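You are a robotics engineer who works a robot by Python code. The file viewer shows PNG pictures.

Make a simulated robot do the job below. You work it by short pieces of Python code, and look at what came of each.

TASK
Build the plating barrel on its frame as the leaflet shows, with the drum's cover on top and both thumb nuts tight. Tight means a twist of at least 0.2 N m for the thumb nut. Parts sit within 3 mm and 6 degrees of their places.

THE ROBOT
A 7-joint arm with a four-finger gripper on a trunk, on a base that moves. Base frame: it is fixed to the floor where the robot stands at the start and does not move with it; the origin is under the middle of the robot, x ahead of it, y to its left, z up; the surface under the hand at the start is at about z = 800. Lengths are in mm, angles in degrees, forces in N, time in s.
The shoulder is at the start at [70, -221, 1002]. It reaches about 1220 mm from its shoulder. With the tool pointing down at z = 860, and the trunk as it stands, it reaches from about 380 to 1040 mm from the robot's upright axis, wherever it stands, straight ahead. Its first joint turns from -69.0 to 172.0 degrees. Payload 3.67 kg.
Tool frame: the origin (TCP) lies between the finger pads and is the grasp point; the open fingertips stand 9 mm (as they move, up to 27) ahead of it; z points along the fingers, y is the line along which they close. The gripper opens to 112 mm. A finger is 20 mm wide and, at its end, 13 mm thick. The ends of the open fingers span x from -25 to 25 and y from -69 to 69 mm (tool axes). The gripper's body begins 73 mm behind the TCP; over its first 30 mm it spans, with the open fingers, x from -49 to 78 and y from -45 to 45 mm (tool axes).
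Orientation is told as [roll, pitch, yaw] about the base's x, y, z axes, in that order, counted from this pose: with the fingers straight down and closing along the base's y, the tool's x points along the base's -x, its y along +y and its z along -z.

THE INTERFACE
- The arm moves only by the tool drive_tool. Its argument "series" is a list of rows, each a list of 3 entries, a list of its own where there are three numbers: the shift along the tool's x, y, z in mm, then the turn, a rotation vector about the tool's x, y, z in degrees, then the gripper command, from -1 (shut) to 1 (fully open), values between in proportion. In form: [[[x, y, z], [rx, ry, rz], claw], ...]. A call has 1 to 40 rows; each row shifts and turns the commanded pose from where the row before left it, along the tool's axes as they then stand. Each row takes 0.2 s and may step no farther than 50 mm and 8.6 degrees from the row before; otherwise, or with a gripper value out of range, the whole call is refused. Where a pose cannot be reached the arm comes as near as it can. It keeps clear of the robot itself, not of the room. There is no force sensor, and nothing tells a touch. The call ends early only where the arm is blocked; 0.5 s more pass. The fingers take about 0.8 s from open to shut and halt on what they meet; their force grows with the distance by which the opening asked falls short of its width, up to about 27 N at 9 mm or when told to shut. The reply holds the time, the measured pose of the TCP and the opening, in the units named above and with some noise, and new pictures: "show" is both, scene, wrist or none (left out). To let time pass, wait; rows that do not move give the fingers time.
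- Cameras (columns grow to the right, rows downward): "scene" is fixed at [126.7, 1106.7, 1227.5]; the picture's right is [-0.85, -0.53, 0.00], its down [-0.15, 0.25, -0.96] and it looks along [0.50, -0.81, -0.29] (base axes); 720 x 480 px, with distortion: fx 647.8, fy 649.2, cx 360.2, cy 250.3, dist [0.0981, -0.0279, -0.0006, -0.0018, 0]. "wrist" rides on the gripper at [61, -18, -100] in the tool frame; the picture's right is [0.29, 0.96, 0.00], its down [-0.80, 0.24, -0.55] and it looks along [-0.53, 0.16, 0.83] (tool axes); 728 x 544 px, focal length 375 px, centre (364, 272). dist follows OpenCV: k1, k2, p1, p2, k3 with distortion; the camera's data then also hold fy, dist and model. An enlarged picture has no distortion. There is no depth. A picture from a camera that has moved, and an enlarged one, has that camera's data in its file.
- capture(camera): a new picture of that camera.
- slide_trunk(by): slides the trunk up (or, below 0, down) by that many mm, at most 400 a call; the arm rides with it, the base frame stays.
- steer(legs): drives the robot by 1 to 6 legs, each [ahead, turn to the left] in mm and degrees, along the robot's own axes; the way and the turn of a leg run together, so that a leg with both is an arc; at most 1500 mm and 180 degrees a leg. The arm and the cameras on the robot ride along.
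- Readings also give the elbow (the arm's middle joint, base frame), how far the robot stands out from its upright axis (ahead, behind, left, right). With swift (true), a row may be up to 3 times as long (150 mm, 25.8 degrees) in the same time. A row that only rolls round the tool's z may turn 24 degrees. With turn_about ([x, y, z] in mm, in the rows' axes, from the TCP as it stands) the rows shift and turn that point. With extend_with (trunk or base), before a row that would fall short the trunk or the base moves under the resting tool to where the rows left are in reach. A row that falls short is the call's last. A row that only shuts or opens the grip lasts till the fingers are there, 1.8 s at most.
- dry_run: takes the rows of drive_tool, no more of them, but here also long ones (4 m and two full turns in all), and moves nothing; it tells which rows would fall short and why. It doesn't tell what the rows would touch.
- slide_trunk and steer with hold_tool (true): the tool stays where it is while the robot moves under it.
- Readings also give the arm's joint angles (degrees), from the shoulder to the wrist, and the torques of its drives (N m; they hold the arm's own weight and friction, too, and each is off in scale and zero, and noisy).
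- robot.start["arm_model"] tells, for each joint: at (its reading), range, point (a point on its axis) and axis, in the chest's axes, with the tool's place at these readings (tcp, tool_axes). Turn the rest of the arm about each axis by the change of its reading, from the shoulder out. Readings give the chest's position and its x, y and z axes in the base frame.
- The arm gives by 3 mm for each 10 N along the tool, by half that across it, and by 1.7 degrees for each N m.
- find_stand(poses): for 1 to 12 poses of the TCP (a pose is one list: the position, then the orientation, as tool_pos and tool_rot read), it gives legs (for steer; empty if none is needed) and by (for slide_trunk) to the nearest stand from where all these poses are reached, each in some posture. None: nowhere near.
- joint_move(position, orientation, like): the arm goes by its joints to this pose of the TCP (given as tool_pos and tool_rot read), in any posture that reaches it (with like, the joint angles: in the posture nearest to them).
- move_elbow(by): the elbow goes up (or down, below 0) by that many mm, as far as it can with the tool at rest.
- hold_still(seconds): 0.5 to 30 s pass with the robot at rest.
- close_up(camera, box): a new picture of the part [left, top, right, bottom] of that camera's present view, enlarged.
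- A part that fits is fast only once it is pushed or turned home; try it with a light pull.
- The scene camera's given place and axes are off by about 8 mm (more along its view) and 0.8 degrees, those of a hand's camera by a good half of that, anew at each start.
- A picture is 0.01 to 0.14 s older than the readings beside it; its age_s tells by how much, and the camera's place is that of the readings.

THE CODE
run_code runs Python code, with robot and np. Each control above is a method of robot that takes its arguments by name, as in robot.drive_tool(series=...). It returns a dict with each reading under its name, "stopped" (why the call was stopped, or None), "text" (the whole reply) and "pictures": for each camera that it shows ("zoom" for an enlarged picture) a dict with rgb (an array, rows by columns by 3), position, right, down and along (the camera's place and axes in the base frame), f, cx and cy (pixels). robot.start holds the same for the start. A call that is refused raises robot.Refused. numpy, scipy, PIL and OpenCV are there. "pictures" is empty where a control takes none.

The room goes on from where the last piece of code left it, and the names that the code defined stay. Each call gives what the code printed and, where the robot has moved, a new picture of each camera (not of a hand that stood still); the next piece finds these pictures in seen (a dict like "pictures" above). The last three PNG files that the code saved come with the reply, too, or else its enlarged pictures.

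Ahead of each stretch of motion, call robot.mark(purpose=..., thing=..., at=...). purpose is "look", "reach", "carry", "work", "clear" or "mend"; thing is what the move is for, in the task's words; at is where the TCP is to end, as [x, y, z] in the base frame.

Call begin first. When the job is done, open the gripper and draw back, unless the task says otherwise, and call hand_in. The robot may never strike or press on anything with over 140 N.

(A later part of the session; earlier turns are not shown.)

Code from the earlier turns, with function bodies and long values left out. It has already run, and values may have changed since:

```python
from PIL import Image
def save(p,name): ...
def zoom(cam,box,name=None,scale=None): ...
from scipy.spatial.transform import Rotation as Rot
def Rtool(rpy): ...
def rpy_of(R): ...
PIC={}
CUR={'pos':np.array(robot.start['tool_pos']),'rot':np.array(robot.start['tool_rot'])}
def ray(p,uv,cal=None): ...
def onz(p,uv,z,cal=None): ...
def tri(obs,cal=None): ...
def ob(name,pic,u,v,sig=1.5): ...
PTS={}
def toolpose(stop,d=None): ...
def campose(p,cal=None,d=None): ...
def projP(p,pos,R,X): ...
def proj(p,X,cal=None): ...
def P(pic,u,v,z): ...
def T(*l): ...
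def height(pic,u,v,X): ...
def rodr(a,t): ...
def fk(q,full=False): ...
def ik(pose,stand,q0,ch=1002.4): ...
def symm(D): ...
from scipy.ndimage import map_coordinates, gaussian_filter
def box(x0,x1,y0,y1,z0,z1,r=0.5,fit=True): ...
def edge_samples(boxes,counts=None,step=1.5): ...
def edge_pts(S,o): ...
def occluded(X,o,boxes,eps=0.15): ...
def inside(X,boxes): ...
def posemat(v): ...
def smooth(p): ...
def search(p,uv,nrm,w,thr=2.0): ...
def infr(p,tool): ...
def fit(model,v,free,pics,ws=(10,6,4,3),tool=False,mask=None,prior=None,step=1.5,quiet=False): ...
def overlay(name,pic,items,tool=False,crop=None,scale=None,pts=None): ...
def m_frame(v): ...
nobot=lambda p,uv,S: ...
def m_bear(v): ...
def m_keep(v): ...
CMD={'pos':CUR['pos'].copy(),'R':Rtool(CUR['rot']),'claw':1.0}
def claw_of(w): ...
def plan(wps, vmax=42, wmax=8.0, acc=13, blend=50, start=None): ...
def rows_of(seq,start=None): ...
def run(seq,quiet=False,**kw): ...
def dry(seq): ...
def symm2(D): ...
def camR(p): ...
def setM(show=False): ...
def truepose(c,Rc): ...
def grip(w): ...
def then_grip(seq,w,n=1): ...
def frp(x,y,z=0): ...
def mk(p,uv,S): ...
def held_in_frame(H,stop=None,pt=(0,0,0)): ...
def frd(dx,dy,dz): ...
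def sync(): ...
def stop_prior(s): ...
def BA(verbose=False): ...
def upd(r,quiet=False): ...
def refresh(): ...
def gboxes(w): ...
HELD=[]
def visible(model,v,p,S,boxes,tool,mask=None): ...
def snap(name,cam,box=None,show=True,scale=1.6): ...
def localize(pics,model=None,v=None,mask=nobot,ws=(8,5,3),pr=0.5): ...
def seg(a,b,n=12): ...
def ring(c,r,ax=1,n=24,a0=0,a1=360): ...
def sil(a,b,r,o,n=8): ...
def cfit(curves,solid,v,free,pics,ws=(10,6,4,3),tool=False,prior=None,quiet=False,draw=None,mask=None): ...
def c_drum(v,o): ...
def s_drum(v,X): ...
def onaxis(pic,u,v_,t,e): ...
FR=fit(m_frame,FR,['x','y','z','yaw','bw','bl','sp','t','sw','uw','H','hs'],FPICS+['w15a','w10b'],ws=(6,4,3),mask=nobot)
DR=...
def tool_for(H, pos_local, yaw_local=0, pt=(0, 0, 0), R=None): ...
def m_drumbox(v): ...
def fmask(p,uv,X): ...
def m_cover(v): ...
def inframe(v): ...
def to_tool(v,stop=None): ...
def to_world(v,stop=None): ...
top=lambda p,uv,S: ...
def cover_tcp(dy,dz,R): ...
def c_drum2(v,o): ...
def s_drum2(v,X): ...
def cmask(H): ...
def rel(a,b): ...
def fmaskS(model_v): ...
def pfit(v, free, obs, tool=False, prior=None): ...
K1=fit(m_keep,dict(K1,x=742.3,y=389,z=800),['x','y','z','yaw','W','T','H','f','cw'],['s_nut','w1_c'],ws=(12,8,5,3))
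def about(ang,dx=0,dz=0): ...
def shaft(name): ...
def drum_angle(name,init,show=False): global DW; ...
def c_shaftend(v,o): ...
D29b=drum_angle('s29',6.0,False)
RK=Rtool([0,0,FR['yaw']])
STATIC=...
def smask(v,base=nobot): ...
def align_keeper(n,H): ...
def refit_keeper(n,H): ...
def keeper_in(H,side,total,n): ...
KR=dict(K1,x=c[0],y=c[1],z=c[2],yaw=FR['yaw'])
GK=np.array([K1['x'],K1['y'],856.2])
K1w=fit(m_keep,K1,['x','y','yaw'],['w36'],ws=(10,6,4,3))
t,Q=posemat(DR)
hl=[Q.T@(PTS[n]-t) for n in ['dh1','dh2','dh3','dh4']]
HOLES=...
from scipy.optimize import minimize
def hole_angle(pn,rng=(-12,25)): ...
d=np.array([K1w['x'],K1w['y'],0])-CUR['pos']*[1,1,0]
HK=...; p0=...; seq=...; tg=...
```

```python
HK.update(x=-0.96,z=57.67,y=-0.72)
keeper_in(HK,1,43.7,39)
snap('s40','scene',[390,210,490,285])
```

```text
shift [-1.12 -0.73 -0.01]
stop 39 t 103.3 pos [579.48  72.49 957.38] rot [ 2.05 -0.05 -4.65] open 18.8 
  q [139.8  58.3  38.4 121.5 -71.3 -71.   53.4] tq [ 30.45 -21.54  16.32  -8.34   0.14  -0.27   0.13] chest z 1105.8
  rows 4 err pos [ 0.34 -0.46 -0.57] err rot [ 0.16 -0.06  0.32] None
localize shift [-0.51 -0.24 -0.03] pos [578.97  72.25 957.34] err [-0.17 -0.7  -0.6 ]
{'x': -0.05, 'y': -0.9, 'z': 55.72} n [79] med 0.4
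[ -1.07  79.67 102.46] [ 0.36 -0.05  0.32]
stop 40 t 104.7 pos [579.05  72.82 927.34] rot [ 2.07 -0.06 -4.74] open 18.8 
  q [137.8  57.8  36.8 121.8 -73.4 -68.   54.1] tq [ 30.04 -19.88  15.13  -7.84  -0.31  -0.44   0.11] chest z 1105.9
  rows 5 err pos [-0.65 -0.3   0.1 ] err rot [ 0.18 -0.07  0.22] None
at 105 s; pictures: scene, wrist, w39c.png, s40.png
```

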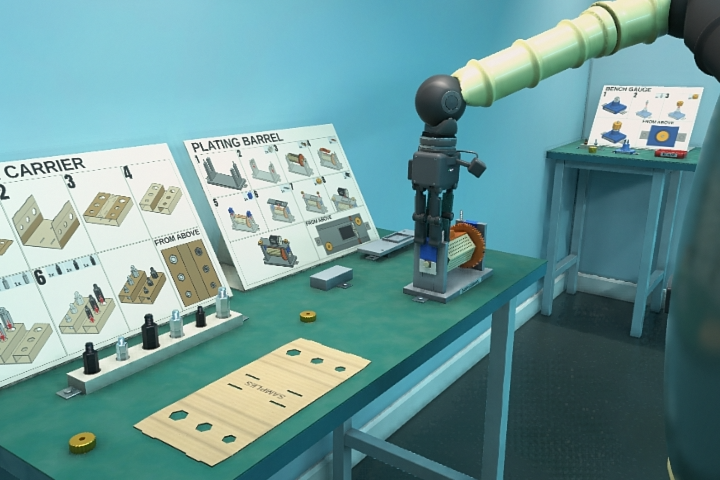

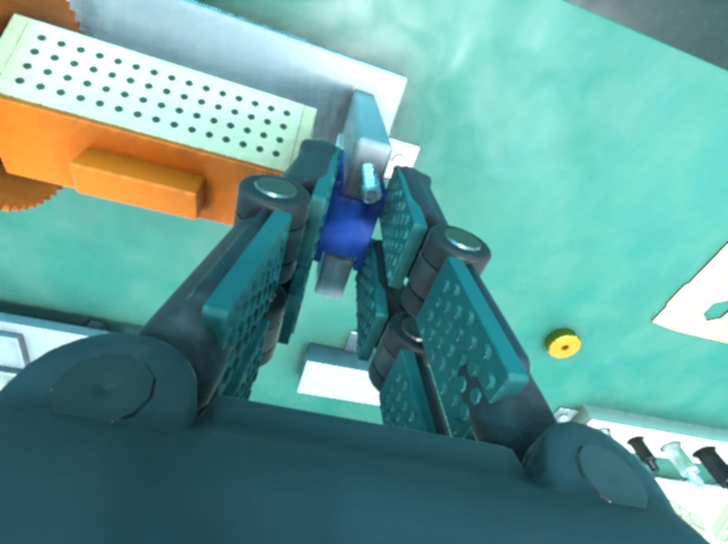

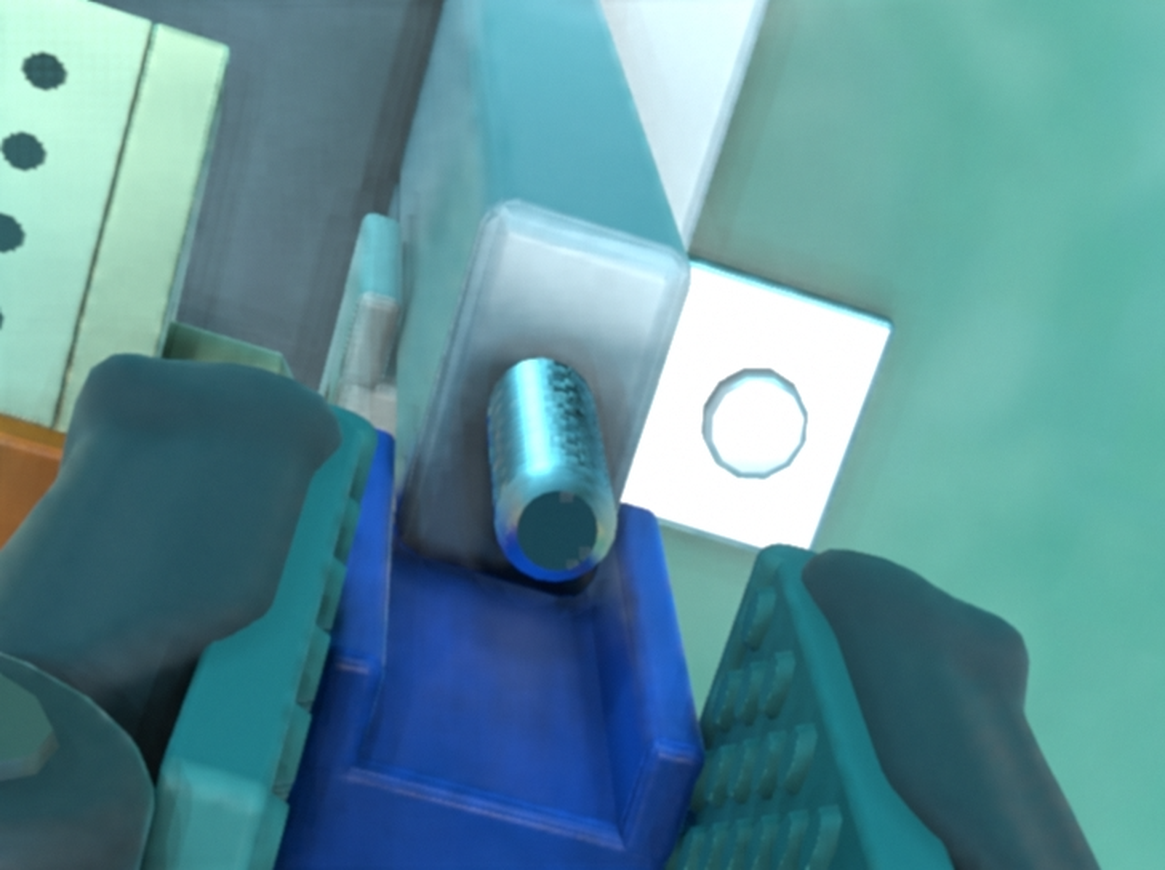

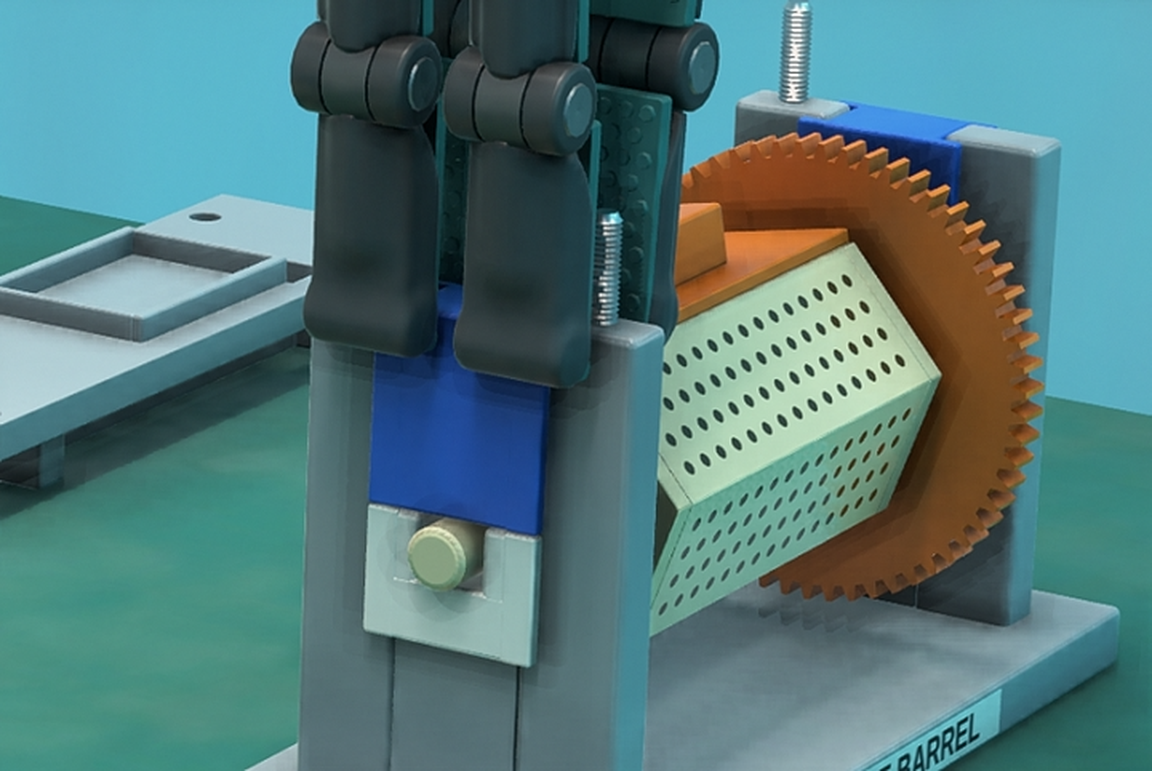

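```python
zb=PTS['brH1'][2]; print(PTS['brH1'],PTS['brC1'])
for n,(u,v_) in dict(far_p=(582,231),far_m=(790,269),holeR=(566,252)).items(): print(n,P('s_bridge',u,v_,zb))
print(P('w0_bridge',903,763,zb))
print('rim',T(('s_bridge',356,316),('w0_bridge',336,530)),T(('s_bridge',503,346),('w0_bridge',388,262)))
for n,(u,v_) in dict(a=(641,291),b=(497,261)).items(): print(n,P('s_bridge',u,v_,zb+5))
print('thick',height('s_bridge',335,497,PTS['brC1']))
for n in ['w10m','w30m']:
    Image.fromarray(PIC[n]['rgb']).resize((1165,870),Image.LANCZOS).save(n+'.png')
Image.fromarray(PIC['w10r']['rgb']).resize((1165,870),Image.LANCZOS).save('w10r.png')
```

```text
[756.27 -67.07 821.4 ] [750.73 -46.66 821.36]
far_p [ 792.26 -249.65  821.4 ]
far_m [ 733.02 -245.43  821.4 ]
holeR [ 786.69 -229.83  821.4 ]
[809.81 -51.58 821.4 ]
rim (array([ 793.47, -134.06,  827.12]), [0.11, 0.11]) (array([ 751.98, -129.48,  827.37]), [0.28, 0.28])
a [ 747.52 -191.93  826.4 ]
b [ 789.09 -197.2   826.4 ]
thick [750.66 -46.7  813.39]
at 105 s; pictures: w10m.png, w30m.png, w10r.png
```

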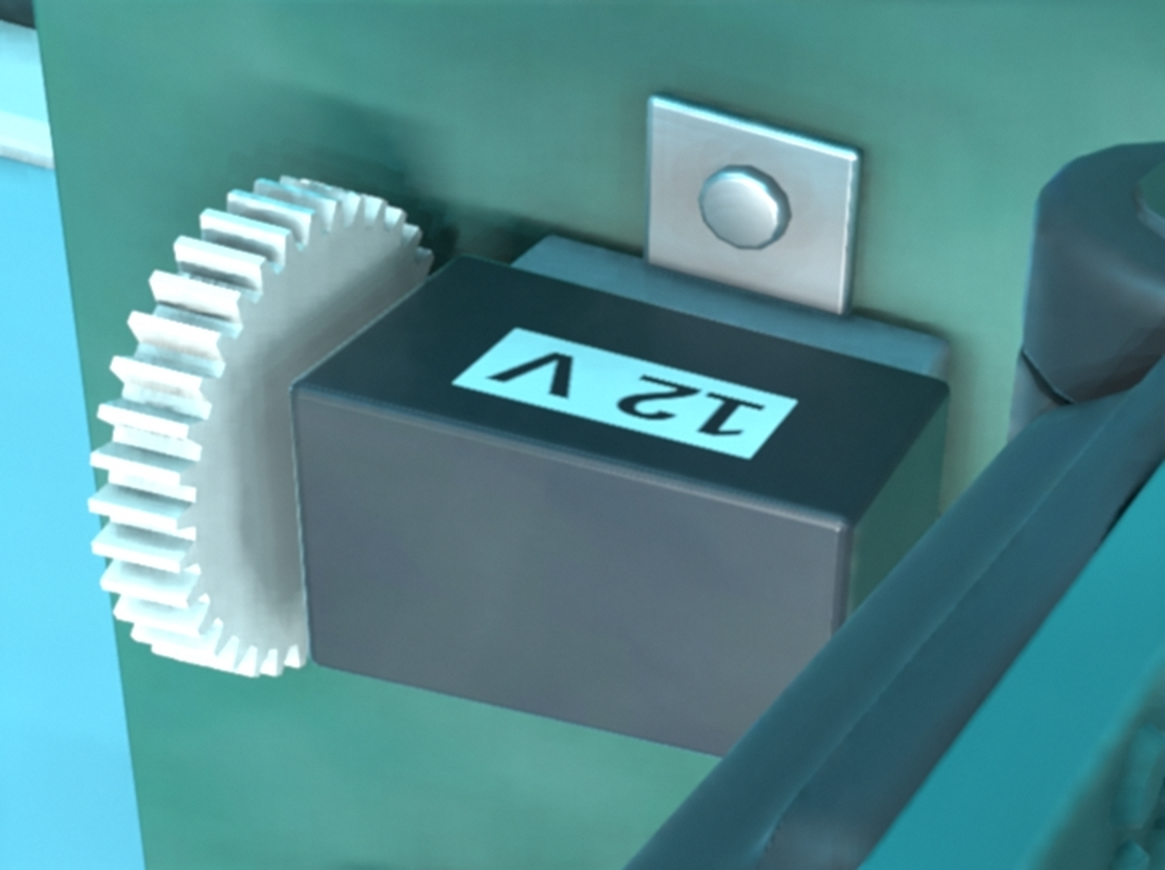

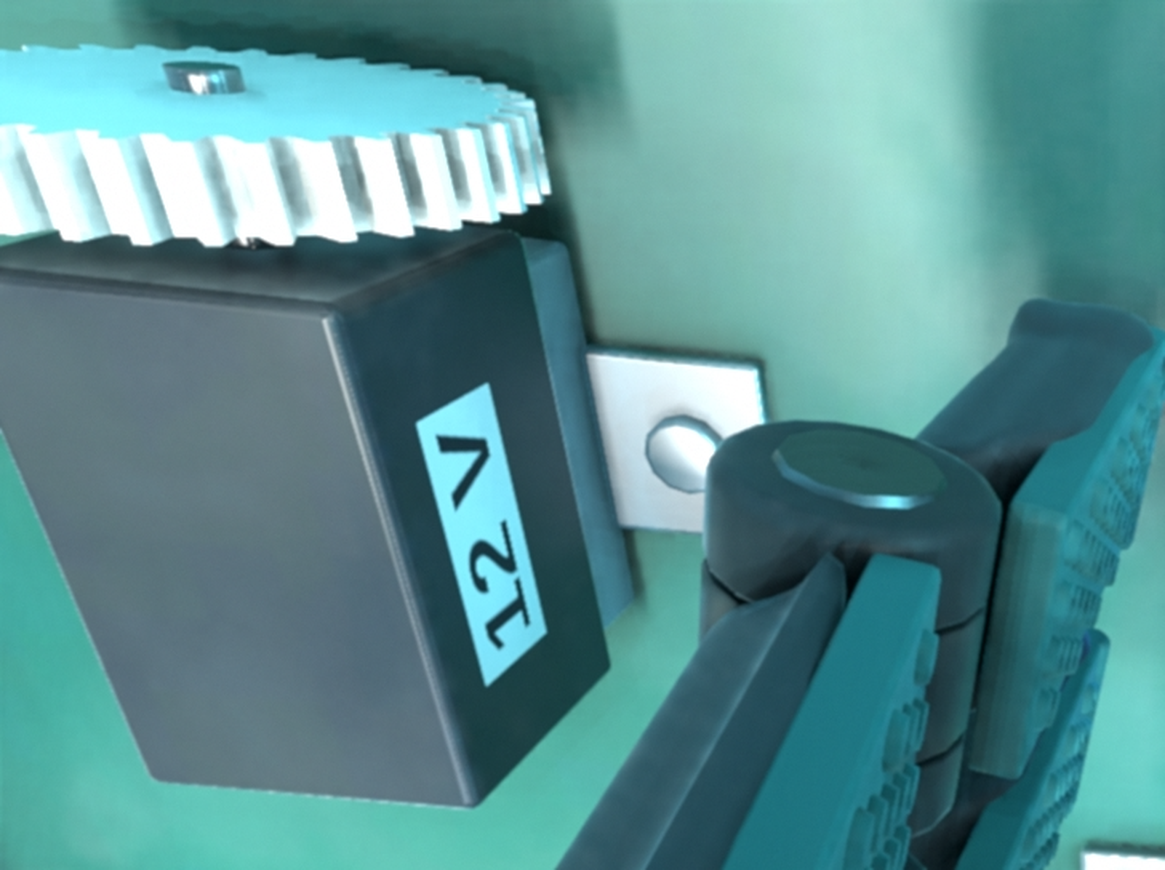

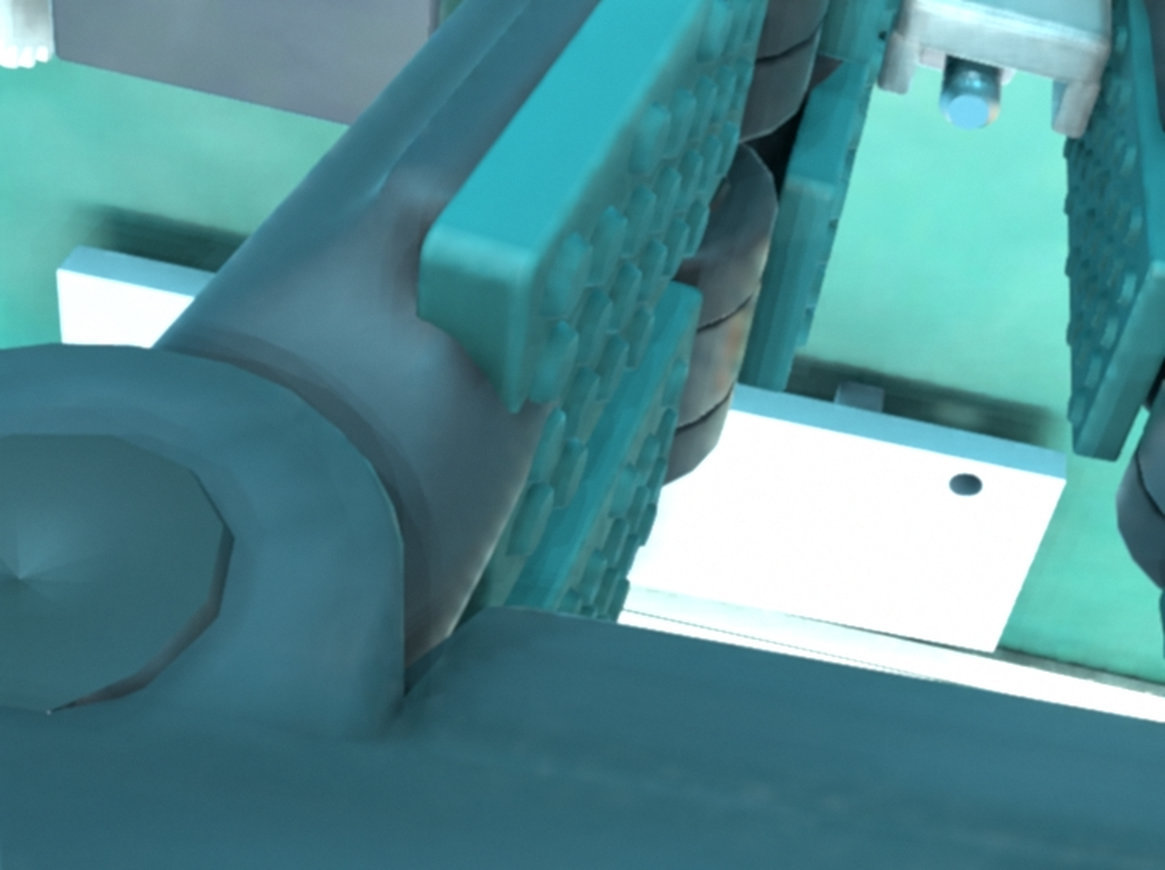

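```python
def m_bridge(v):
    a,y0,y1,w,h=v['pw']/2,v['py0'],v['py1'],v['wall'],v['ph']
    return [box(-v['W']/2,v['W']/2,-v['L']/2,v['L']/2,-v['T'],0,0.05),box(-a,-a+w,y0,y1,0,h,0.6),box(a-w,a,y0,y1,0,h,0.6),box(-a+w,a-w,y1-w,y1,0,h,0.6),box(-a+w,a-w,y0,y0+w,0,h,0.6,False)]
BG=dict(x=771.5,y=-148.3,z=821.4,yaw=-5,W=59.5,L=199.5,T=8,pw=42,py0=-46,py1=16.8,wall=3,ph=6)
snap('s_br2','scene',[350,215,440,275],show=False)
BG=fit(m_bridge,BG,['x','y','z','yaw','W','L','T','pw','py0','py1','wall','ph'],['s_br2','w0_bridge','w7b','w10r','s_bridge'],ws=(6,4,3),mask=lambda p,uv,S:np.ones(len(S),bool))
overlay('a.png','s_bridge',[(m_bridge,BG)])
t,Q=posemat(BG); print('holes local',Q.T@(PTS['brH1']-t),Q.T@(P('s_bridge',566,252,BG['z'])-t),'studs',[posemat(FR)[1].T@(PTS[n]-posemat(FR)[0]) for n in('studL','studR')])
GB=t+Q@np.array([0,-18,14.0]); print(GB)
HELD[:]=[]; STATIC.append((m_keep,dict(KR,x=frp(0,80)[0],y=frp(0,80)[1])))
p0=CMD['pos'].copy()
robot.mark(purpose='clear',thing='second blue keeper',at=[p0[0],p0[1],975])
r=run([(p0,CMD['R'],claw_of(w)) for w in (14,20,30)])
seq=plan([dict(pos=[p0[0],p0[1],982],rot=[0,0,-5],b=22,w=34),dict(pos=[GB[0]-3,GB[1],975],rot=[0,0,BG['yaw']+90],w=80,b=60),dict(pos=GB+[0,0,40],v=30,w=78)])
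for q in seq: print(q[0],end=' ')
dry(seq)
robot.mark(purpose='reach',thing='bridge plate',at=list(GB))
r=run(seq)
snap('w42','wrist',[130,0,600,400]); snap('s42','scene',[345,190,465,280])
```

```text
{'x': 771.8, 'y': -149.09, 'z': 821.17, 'yaw': -5.06, 'W': 59.87, 'L': 199.61, 'T': 7.85, 'pw': 42.37, 'py0': -44.23, 'py1': 17.25, 'wall': 2.4, 'ph': 6.09} n [361, 266, 16, 414] med 0.35
holes local [-22.71  80.34   0.23] [ 22.4  -79.82   0.  ] studs [array([-22.38,  80.07, 128.42]), array([ 22.87, -80.  , 128.12])]
[ 770.21 -167.02  835.17]
stop 41 t 106.0 pos [580.17  71.89 927.43] rot [ 2.24  0.03 -4.82] open 29.6 
  q [137.8  57.8  36.8 121.7 -73.3 -68.   54. ] tq [ 30.86 -19.78  16.08  -7.75   0.11  -0.23   0.13] chest z 1105.8
  rows 3 err pos [ 0.47 -1.23  0.19] err rot [ 0.35 -0.    0.15] None
[579.7   73.12 933.29] [579.7   73.12 951.41] [583.89  67.75 977.52] [597.02  50.94 981.35] [613.09  30.35 980.75] [629.17   9.76 980.15] [645.25 -10.83 979.55] [661.33 -31.43 978.95] [677.41 -52.02 978.35] [693.49 -72.61 977.75] [709.57 -93.2  977.15] [ 725.65 -113.79  976.55] [ 740.88 -133.25  974.55] [ 752.84 -148.31  967.3 ] [ 761.71 -159.17  954.18] [ 768.22 -166.48  927.25] [ 769.48 -167.02  899.32] [ 770.03 -167.02  881.21] [ 770.21 -167.02  875.17] dry 19 every row is in reach
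stop 42 t 110.8 pos [ 770.28 -167.04  875.04] rot [ 0.19 -0.13 84.93] open 77.8 
  q [118.1  57.6  45.4  81.6 -71.6 -73.  -69.6] tq [ 40.62 -17.16  16.89  -8.29   0.15  -0.31   0.07] chest z 1109.3
  rows 19 err pos [ 0.07 -0.01 -0.12] err rot [ 0.14  0.18 -0.01] None
at 111 s; pictures: scene, wrist, a.png, w42.png, s42.png
```

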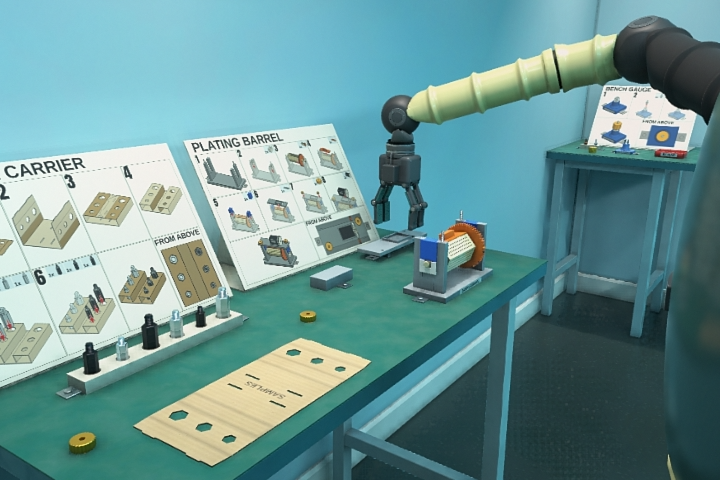

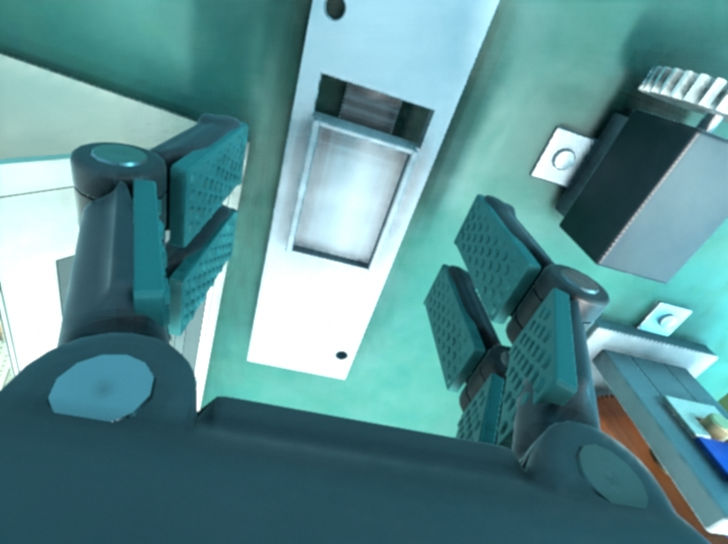

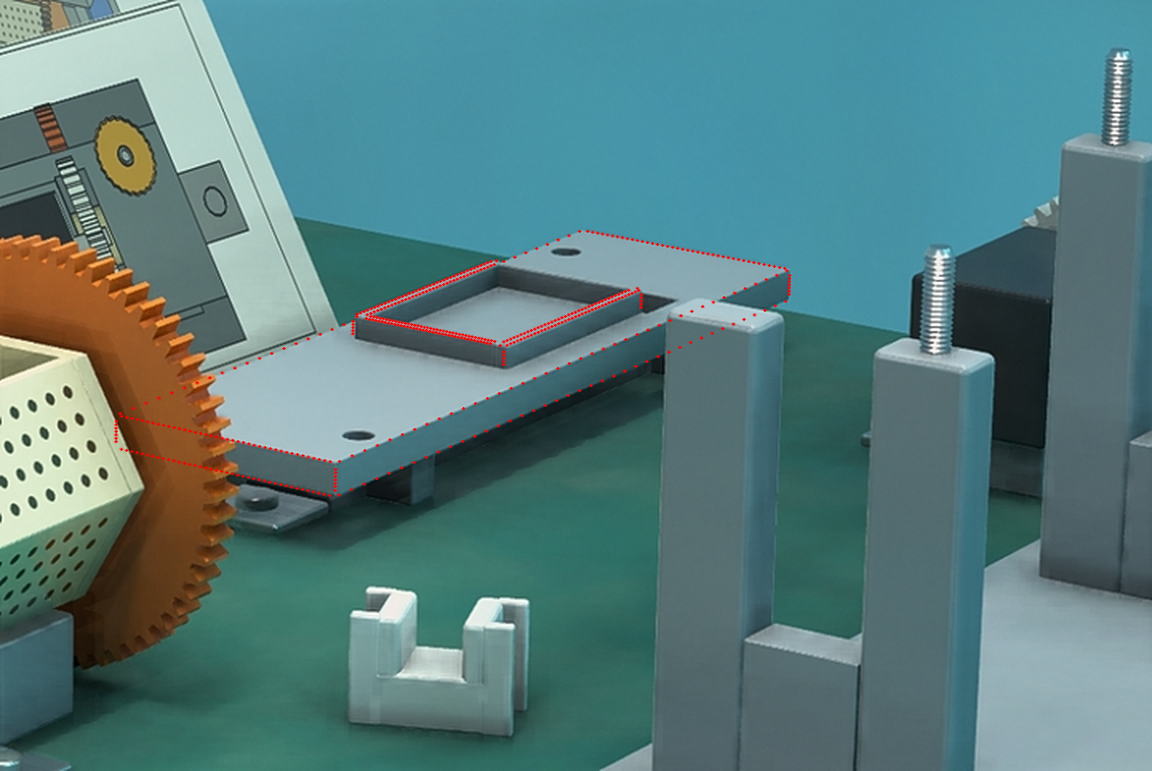

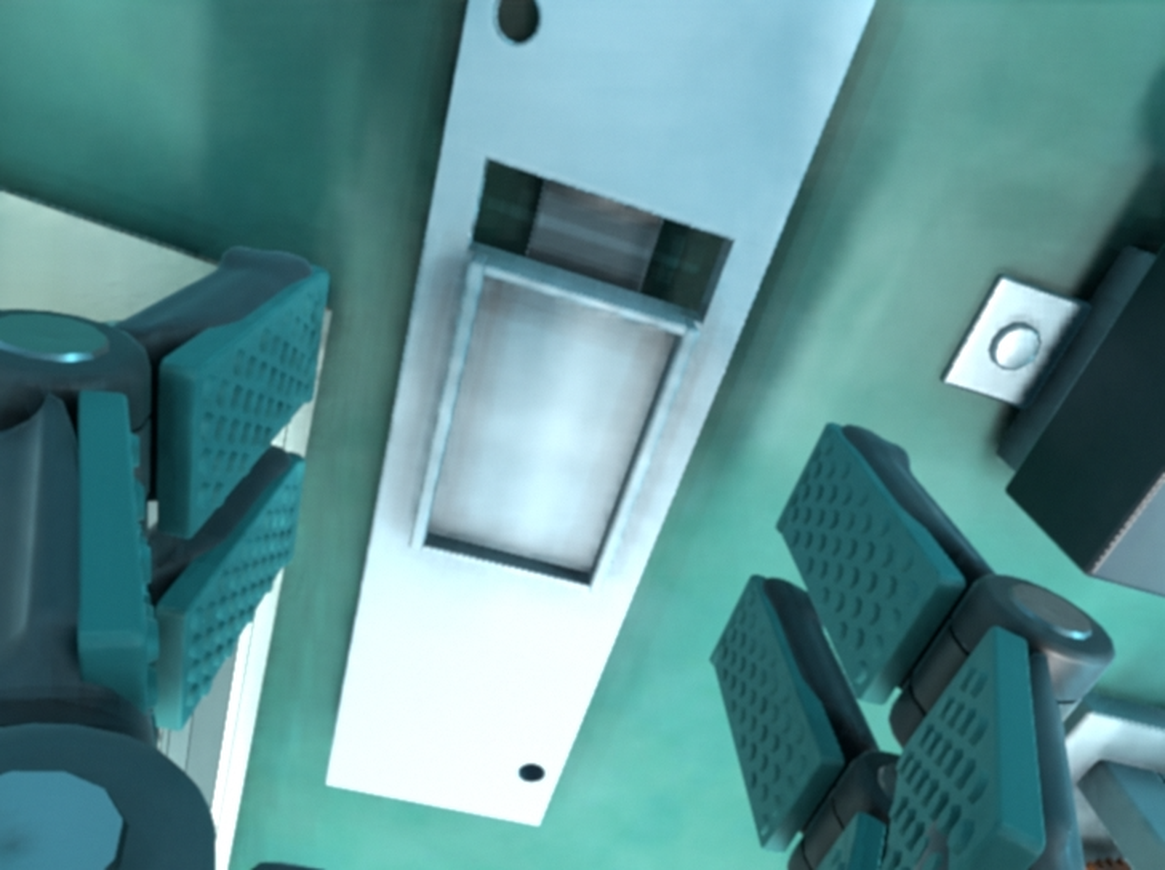

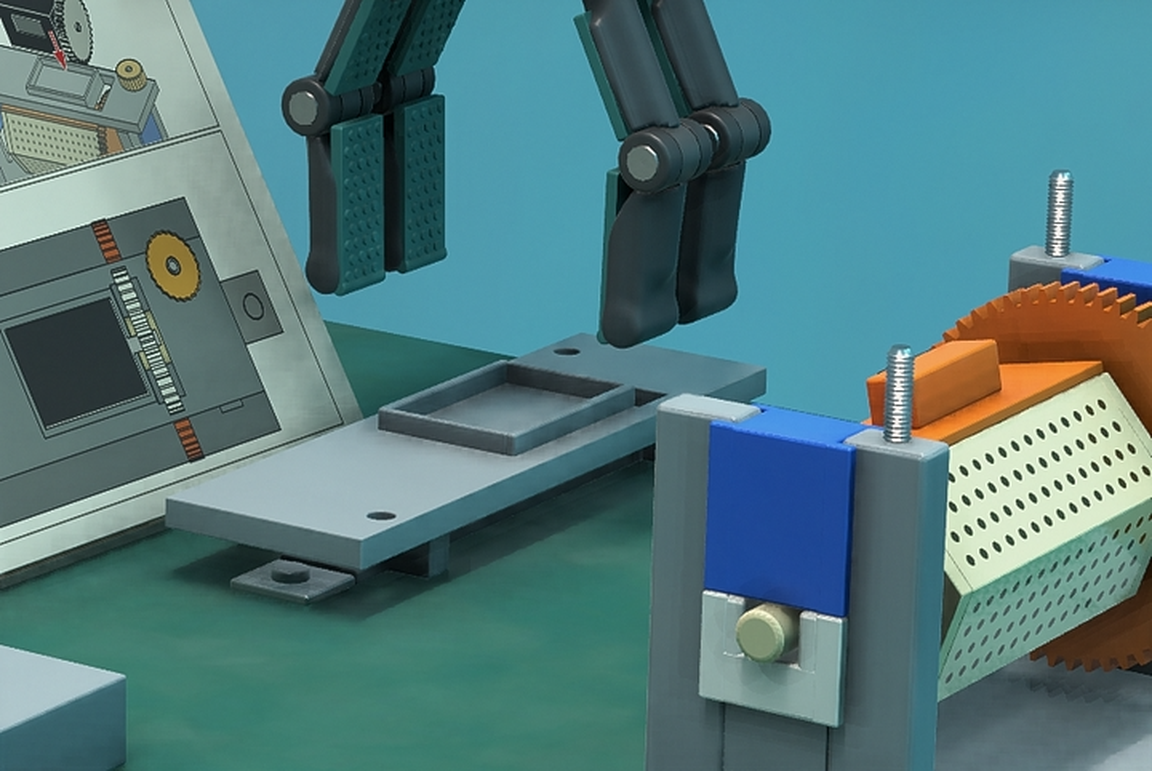

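```python
print(CMD['pos'], rpy_of(CMD['R']), CMD['claw'])
print(CUR)
print(BG, FR)
import inspect
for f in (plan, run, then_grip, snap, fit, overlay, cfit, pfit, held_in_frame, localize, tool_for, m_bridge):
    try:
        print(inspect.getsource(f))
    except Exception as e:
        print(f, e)
```

```text
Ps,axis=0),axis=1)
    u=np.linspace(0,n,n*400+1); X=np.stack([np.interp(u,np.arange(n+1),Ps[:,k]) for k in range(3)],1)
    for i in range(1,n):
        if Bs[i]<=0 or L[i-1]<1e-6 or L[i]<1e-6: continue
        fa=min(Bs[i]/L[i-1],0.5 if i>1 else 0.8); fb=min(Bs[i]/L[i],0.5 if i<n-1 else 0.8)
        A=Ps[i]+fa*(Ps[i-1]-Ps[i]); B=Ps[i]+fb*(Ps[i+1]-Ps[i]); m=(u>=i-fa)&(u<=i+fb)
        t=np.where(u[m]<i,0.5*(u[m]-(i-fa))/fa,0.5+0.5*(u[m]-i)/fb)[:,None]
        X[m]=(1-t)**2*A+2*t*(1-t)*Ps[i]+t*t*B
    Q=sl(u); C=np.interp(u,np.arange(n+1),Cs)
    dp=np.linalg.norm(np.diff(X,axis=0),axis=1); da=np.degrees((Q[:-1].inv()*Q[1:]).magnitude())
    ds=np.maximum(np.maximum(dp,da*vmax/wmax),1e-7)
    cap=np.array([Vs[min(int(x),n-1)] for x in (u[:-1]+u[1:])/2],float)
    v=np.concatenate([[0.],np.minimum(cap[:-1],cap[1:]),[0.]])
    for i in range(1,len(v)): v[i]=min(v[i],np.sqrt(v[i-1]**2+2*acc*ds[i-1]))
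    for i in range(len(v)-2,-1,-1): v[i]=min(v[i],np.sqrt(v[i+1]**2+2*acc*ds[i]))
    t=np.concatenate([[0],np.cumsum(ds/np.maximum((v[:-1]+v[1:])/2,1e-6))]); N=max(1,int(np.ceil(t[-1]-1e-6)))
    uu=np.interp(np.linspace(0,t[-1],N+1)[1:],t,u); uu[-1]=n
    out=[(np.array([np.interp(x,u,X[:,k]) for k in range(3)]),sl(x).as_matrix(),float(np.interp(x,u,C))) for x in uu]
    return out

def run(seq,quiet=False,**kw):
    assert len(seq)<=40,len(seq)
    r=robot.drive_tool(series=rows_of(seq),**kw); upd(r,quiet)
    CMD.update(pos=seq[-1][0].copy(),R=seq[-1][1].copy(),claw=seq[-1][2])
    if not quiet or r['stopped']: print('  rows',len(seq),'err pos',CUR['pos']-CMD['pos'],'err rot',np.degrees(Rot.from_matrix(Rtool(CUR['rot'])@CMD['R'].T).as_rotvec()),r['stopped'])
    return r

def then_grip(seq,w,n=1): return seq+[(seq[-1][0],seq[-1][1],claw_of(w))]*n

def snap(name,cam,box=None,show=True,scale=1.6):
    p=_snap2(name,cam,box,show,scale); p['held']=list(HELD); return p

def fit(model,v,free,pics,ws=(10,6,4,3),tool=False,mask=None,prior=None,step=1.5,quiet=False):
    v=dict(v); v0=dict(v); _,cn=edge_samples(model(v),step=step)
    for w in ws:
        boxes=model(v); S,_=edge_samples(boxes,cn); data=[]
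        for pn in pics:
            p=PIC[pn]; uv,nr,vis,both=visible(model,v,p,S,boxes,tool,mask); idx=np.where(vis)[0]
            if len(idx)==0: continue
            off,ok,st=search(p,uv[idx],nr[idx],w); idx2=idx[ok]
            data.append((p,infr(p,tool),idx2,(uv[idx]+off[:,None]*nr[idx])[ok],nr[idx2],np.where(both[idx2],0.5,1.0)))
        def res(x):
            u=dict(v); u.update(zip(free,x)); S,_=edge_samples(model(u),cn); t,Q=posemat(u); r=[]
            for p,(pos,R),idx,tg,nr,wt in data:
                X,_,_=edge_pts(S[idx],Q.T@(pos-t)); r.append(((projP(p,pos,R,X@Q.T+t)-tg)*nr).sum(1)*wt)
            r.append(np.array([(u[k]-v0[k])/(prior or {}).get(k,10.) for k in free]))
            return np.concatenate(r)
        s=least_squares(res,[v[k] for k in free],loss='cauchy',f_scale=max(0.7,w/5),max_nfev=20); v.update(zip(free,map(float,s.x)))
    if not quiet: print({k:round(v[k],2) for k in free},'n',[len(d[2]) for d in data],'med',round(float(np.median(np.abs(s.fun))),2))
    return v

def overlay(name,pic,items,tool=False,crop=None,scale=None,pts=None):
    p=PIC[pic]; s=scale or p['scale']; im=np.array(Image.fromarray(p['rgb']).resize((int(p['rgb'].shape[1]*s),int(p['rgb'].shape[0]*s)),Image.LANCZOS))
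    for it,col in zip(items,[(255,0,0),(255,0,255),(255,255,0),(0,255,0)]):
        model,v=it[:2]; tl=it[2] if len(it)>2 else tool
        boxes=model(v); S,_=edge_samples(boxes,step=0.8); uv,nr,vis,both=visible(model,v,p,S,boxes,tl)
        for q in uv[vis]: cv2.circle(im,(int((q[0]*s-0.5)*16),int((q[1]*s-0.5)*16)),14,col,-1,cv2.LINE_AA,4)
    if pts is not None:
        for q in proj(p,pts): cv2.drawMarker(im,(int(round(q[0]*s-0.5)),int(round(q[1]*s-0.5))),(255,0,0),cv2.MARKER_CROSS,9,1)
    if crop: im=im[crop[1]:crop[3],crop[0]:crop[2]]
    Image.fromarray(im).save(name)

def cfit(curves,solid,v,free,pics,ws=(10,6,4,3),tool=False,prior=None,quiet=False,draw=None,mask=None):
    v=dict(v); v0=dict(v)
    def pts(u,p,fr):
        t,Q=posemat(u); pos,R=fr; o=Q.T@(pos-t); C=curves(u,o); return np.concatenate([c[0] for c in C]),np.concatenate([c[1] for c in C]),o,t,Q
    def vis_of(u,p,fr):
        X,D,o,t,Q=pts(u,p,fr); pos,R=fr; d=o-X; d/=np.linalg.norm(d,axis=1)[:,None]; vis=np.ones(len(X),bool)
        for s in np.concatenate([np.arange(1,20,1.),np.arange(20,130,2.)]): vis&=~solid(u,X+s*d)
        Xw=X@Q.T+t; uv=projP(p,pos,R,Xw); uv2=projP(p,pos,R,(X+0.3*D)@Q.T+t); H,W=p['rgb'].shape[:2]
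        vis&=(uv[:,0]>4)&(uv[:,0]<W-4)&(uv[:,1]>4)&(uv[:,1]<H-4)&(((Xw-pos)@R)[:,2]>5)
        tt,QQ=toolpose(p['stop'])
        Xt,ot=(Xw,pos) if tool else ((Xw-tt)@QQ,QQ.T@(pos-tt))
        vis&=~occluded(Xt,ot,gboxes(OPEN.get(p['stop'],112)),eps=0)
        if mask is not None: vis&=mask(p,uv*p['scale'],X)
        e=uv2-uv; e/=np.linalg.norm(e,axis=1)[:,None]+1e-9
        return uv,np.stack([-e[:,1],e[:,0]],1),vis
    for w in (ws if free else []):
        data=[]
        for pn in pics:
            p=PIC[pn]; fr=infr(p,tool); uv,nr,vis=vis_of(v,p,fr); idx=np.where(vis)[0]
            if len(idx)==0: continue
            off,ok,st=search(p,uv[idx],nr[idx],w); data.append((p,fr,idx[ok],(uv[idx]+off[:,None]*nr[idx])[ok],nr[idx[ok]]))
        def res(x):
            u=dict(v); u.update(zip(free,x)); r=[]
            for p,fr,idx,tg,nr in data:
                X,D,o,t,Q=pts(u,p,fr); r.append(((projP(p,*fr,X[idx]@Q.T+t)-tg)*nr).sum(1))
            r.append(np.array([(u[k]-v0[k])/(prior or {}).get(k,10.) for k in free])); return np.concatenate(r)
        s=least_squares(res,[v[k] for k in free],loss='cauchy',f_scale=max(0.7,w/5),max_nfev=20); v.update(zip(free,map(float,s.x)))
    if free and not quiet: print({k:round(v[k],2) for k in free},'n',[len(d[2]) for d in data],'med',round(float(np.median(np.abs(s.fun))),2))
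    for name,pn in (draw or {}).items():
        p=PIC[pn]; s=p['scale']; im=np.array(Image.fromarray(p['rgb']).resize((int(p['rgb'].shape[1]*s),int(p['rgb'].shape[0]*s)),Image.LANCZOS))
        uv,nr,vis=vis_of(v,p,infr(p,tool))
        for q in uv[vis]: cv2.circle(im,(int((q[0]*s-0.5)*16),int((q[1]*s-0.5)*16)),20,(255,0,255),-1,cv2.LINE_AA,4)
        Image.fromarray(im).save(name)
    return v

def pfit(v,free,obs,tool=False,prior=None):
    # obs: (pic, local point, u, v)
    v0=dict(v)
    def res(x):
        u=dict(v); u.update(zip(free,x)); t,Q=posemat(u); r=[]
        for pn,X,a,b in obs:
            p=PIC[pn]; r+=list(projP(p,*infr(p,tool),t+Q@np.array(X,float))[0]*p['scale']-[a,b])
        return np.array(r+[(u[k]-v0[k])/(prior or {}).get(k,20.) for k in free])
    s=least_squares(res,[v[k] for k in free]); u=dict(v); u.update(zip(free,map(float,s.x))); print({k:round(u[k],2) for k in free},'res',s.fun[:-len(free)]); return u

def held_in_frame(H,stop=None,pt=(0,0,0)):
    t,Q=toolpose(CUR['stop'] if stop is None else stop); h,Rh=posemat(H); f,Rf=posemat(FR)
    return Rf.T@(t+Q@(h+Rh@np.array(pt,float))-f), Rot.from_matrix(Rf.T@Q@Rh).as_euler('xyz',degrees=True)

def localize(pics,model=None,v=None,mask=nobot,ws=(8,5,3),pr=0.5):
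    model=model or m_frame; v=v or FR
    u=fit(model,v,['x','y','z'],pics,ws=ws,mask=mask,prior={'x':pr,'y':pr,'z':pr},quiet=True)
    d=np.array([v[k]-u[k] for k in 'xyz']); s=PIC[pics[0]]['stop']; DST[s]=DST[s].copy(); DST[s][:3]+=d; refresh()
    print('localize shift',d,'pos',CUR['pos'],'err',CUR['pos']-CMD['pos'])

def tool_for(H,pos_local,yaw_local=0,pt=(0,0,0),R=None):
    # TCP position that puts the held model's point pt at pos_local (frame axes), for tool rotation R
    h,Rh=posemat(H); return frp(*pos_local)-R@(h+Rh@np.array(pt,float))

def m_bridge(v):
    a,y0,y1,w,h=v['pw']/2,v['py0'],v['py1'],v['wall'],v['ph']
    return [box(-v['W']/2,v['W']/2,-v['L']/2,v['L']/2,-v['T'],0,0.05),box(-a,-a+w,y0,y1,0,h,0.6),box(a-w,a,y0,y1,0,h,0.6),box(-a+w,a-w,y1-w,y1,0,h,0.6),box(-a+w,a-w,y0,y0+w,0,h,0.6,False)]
at 111 s; pictures: none, as the robot has not moved
```

```python
print(CMD['pos'], rpy_of(CMD['R']), CMD['claw'])
print(CUR)
print(BG); print(FR); print(DR)
snap('w42m','wrist',[500,40,728,300])
snap('w42b','wrist')
print(list(PIC.keys()))
```

```text
[ 770.21 -167.02  875.17] [ 0.    0.   84.94] 0.3928571428571428
{'pos': array([ 770.28, -167.04,  875.04]), 'rot': array([ 0.19, -0.13, 84.93]), 'open': 77.8, 'q': array([118.1,  57.6,  45.4,  81.6, -71.6, -73. , -69.6]), 'tq': array([ 40.62, -17.16,  16.89,  -8.29,   0.15,  -0.31,   0.07]), 'r': {'stopped': None, 'text': "time: 110.8\ntool_pos: [770.4, -167.2, 874.4]\ntool_rot: [0.1, -0.1, 84.9]\nopening: 77.8\njoint angles: [118.1, 57.6, 45.4, 81.6, -71.6, -73.0, -69.6]\njoint torques: [40.62, -17.16, 16.89, -8.29, 0.15, -0.31, 0.07]\nelbow: [313.5, -254.0, 1229.5]\njoints allow a turn about the tool's z of: [320.0, -100.0]\ntrunk travel left (down, up): [-555.0, 285.0]\nrobot x, y, heading: [-32.9, 392.0, 0.1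]\nstands out: [864.0, 280.0, 300.0, 738.0]\nchest position: [-31.3, 389.5, 1109.3]\nchest axes: [[1.0, -0.0001, -0.0003], [0.0001, 1.0, 0.0009], [0.0003, -0.0009, 1.0]]", 'time': 110.8, 'tool_pos': [770.4, -167.2, 874.4], 'tool_rot': [0.1, -0.1, 84.9], 'opening': 77.8, 'joint angles': [118.1, 57.6, 45.4, 81.6, -71.6, -73.0, -69.6], 'joint torques': [40.62, -17.16, 16.89, -8.29, 0.15, -0.31, 0.07], 'elbow': [313.5, -254.0, 1229.5], "joints allow a turn about the tool's z of": [320.0, -100.0], 'trunk travel left (down, up)': [-555.0, 285.0], 'robot x, y, heading': [-32.9, 392.0, 0.1], 'stands out': [864.0, 280.0, 300.0, 738.0], 'chest position': [-31.3, 389.5, 1109.3], 'chest axes': [[1.0, -0.0001, -0.0003], [0.0001, 1.0, 0.0009], [0.0003, -0.0009, 1.0]], 'pictures': {}}, 'stop': 42}
{'x': 771.7983337003791, 'y': -149.0936789060097, 'z': 821.167317967568, 'yaw': -5.063764777159809, 'W': 59.87124540554217, 'L': 199.6070147468237, 'T': 7.847409416892835, 'pw': 42.37129754580436, 'py0': -44.23239967199306, 'py1': 17.2520984632571, 'wall': 2.3956832668393826, 'ph': 6.093476998581135}
{'x': 573.3250647304502, 'y': -6.124042280166131, 'z': 799.1634923620609, 'yaw': -4.9686023720650665, 'bw': 89.85674938891185, 'bl': 200.17848364231997, 'bh': 12, 'sp': 80.10388416133841, 't': 11.569375021540164, 'sw': 24.665901758938265, 'uw': 64.90371578646428, 'H': 108.38887089390224, 'hs': 46.31549782120424, 'r': 1.2}
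{'x': 769.5608920848589, 'y': 112.47927043205975, 'z': 847.5652230988363, 'yaw': -4.952119464658845, 'pitch': 0, 'roll': 0, 'Rh': 29.969180148864215, 'L': 105.11530069859245, 'ow': 24.361939523122235, 'ol': 94.92288917317342, 'tg': 11.085458797667243, 'Rg': 46, 'rh': 10.022072154616716, 'rs': 5.823062859246249, 'hL': 62.07998752322652, 'eL': 87.94877818964919, 'hR': -77.0, 'eR': -102.54685739274109}
['s_frame1', 's_frame2', 'w0_frame', 'w0_cover', 'w0_nut', 'w0_drum', 's_cover', 's_nut', 's_drum', 's_grip0', 'w0_bear', 'w0_card', 'w0_bridge', 's_card', 's_bridge', 's_bear2', 's_left', 's_floor', 's_floor2', 's_all', 'w1_a', 'w1_b', 's_grip1', 's_card2', 'w1_c', 'w1_d', 'w0x', 'w2', 's2', 'w2a', 'w2b', 's2a', 'w2c', 'w2d', 'w2e', 'w3', 's3', 'w4', 's4', 'w4a', 'w4b', 'w4c', 's4a', 'w5', 's5', 'w5b', 's5a', 'w6', 's6', 'w7', 's7', 'w7a', 'w7b', 'w7c', 'w10', 'w10c', 'w10b', 's10', 'w10k', 'w10m', 'w10r', 'w11c', 'w11b', 's12', 'w15', 's15', 'w15a', 'w15b', 's15a', 'w16', 's16', 'w17', 's17', 'w17a', 'w17b', 's17a', 'w18a', 's18', 's_cov2', 'w20', 's20', 's20b', 'w21', 's21', 's21b', 'w22', 's22', 's22a', 'w22b', 'w23', 's23', 's24', 'w24', 's25', 'w25', 's25z', 's26z', 's26', 's26y', 's26x', 's27z', 's27', 's27y', 's28z', 's28', 's28y', 's29z', 's29y', 's29', 'w29', 'w30', 's30', 'w30m', 'w30b', 'w31', 's31', 'w32', 'w32c', 'w32b', 's32', 'w33c', 'w33b', 's34', 's35', 'w35', 'w36', 's36', 'w38', 'w38c', 'w38b', 's38', 'w39c', 'w39b', 's40', 's_br2', 'w42', 's42', 'w42m', 'w42b']
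at 111 s; pictures: w42m.png, w42b.png
```

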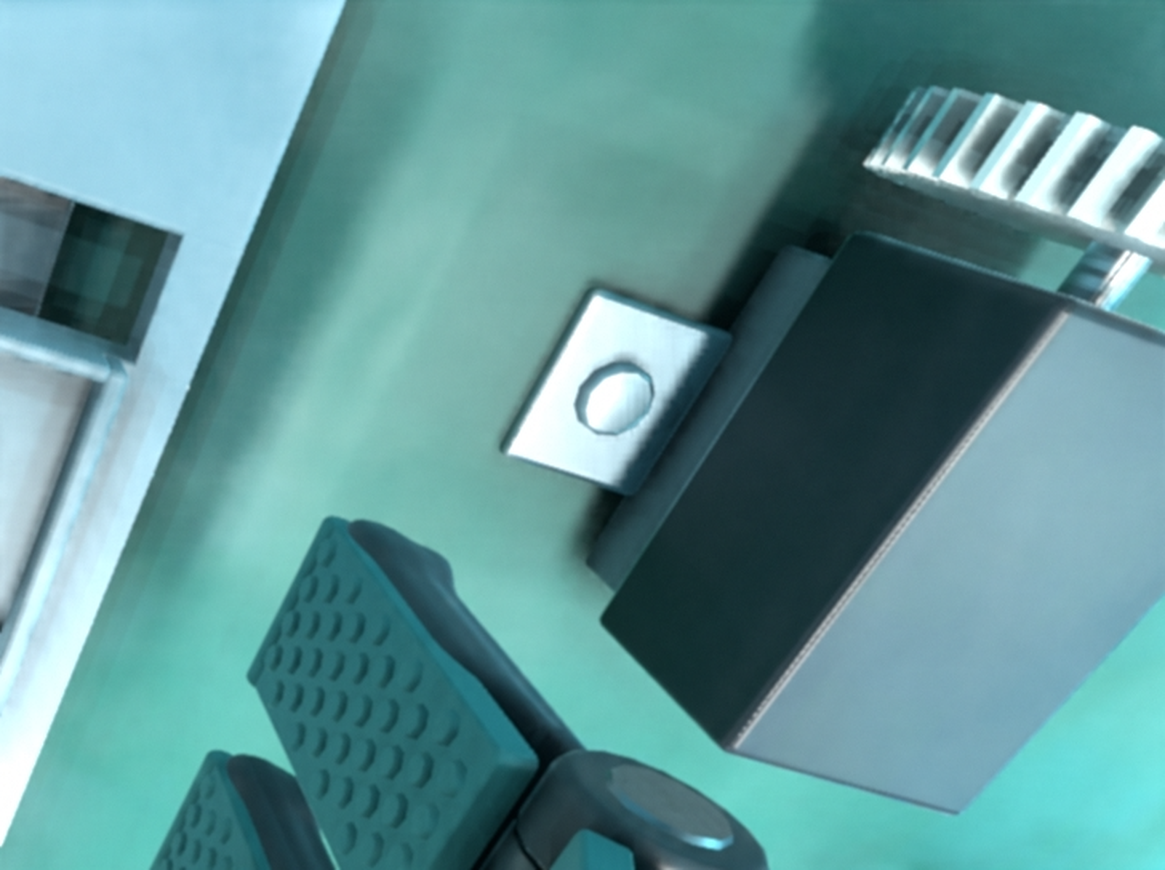

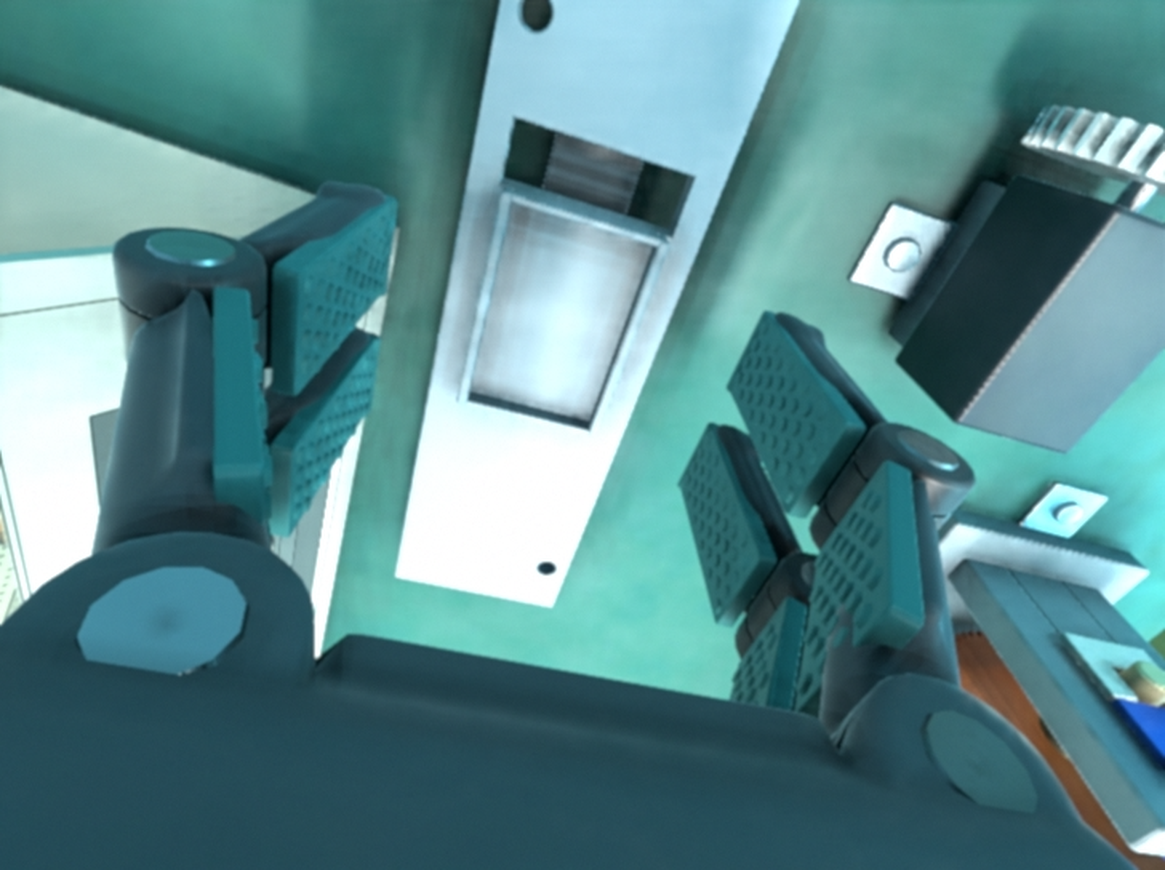

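```python
GB=np.array([770.2,-167.0,835.2])
robot.mark(purpose='reach',thing='bridge plate',at=GB.tolist())
seq=then_grip(plan([dict(pos=GB,w=74)]),0)
r=run(seq)
snap('w43','wrist'); snap('s43','scene',[470,230,650,350])
```

```text
stop 43 t 112.8 pos [ 770.45 -166.28  836.03] rot [ 0.04  0.15 84.91] open 59.7 
  q [115.8  57.   44.   81.5 -72.  -69.3 -69.3] tq [ 40.53 -16.13  17.01  -8.14   0.15  -0.36   0.21] chest z 1109.3
  rows 5 err pos [0.25 0.72 0.83] err rot [-0.14  0.05 -0.03] None
at 113 s; pictures: scene, wrist, w43.png, s43.png
```

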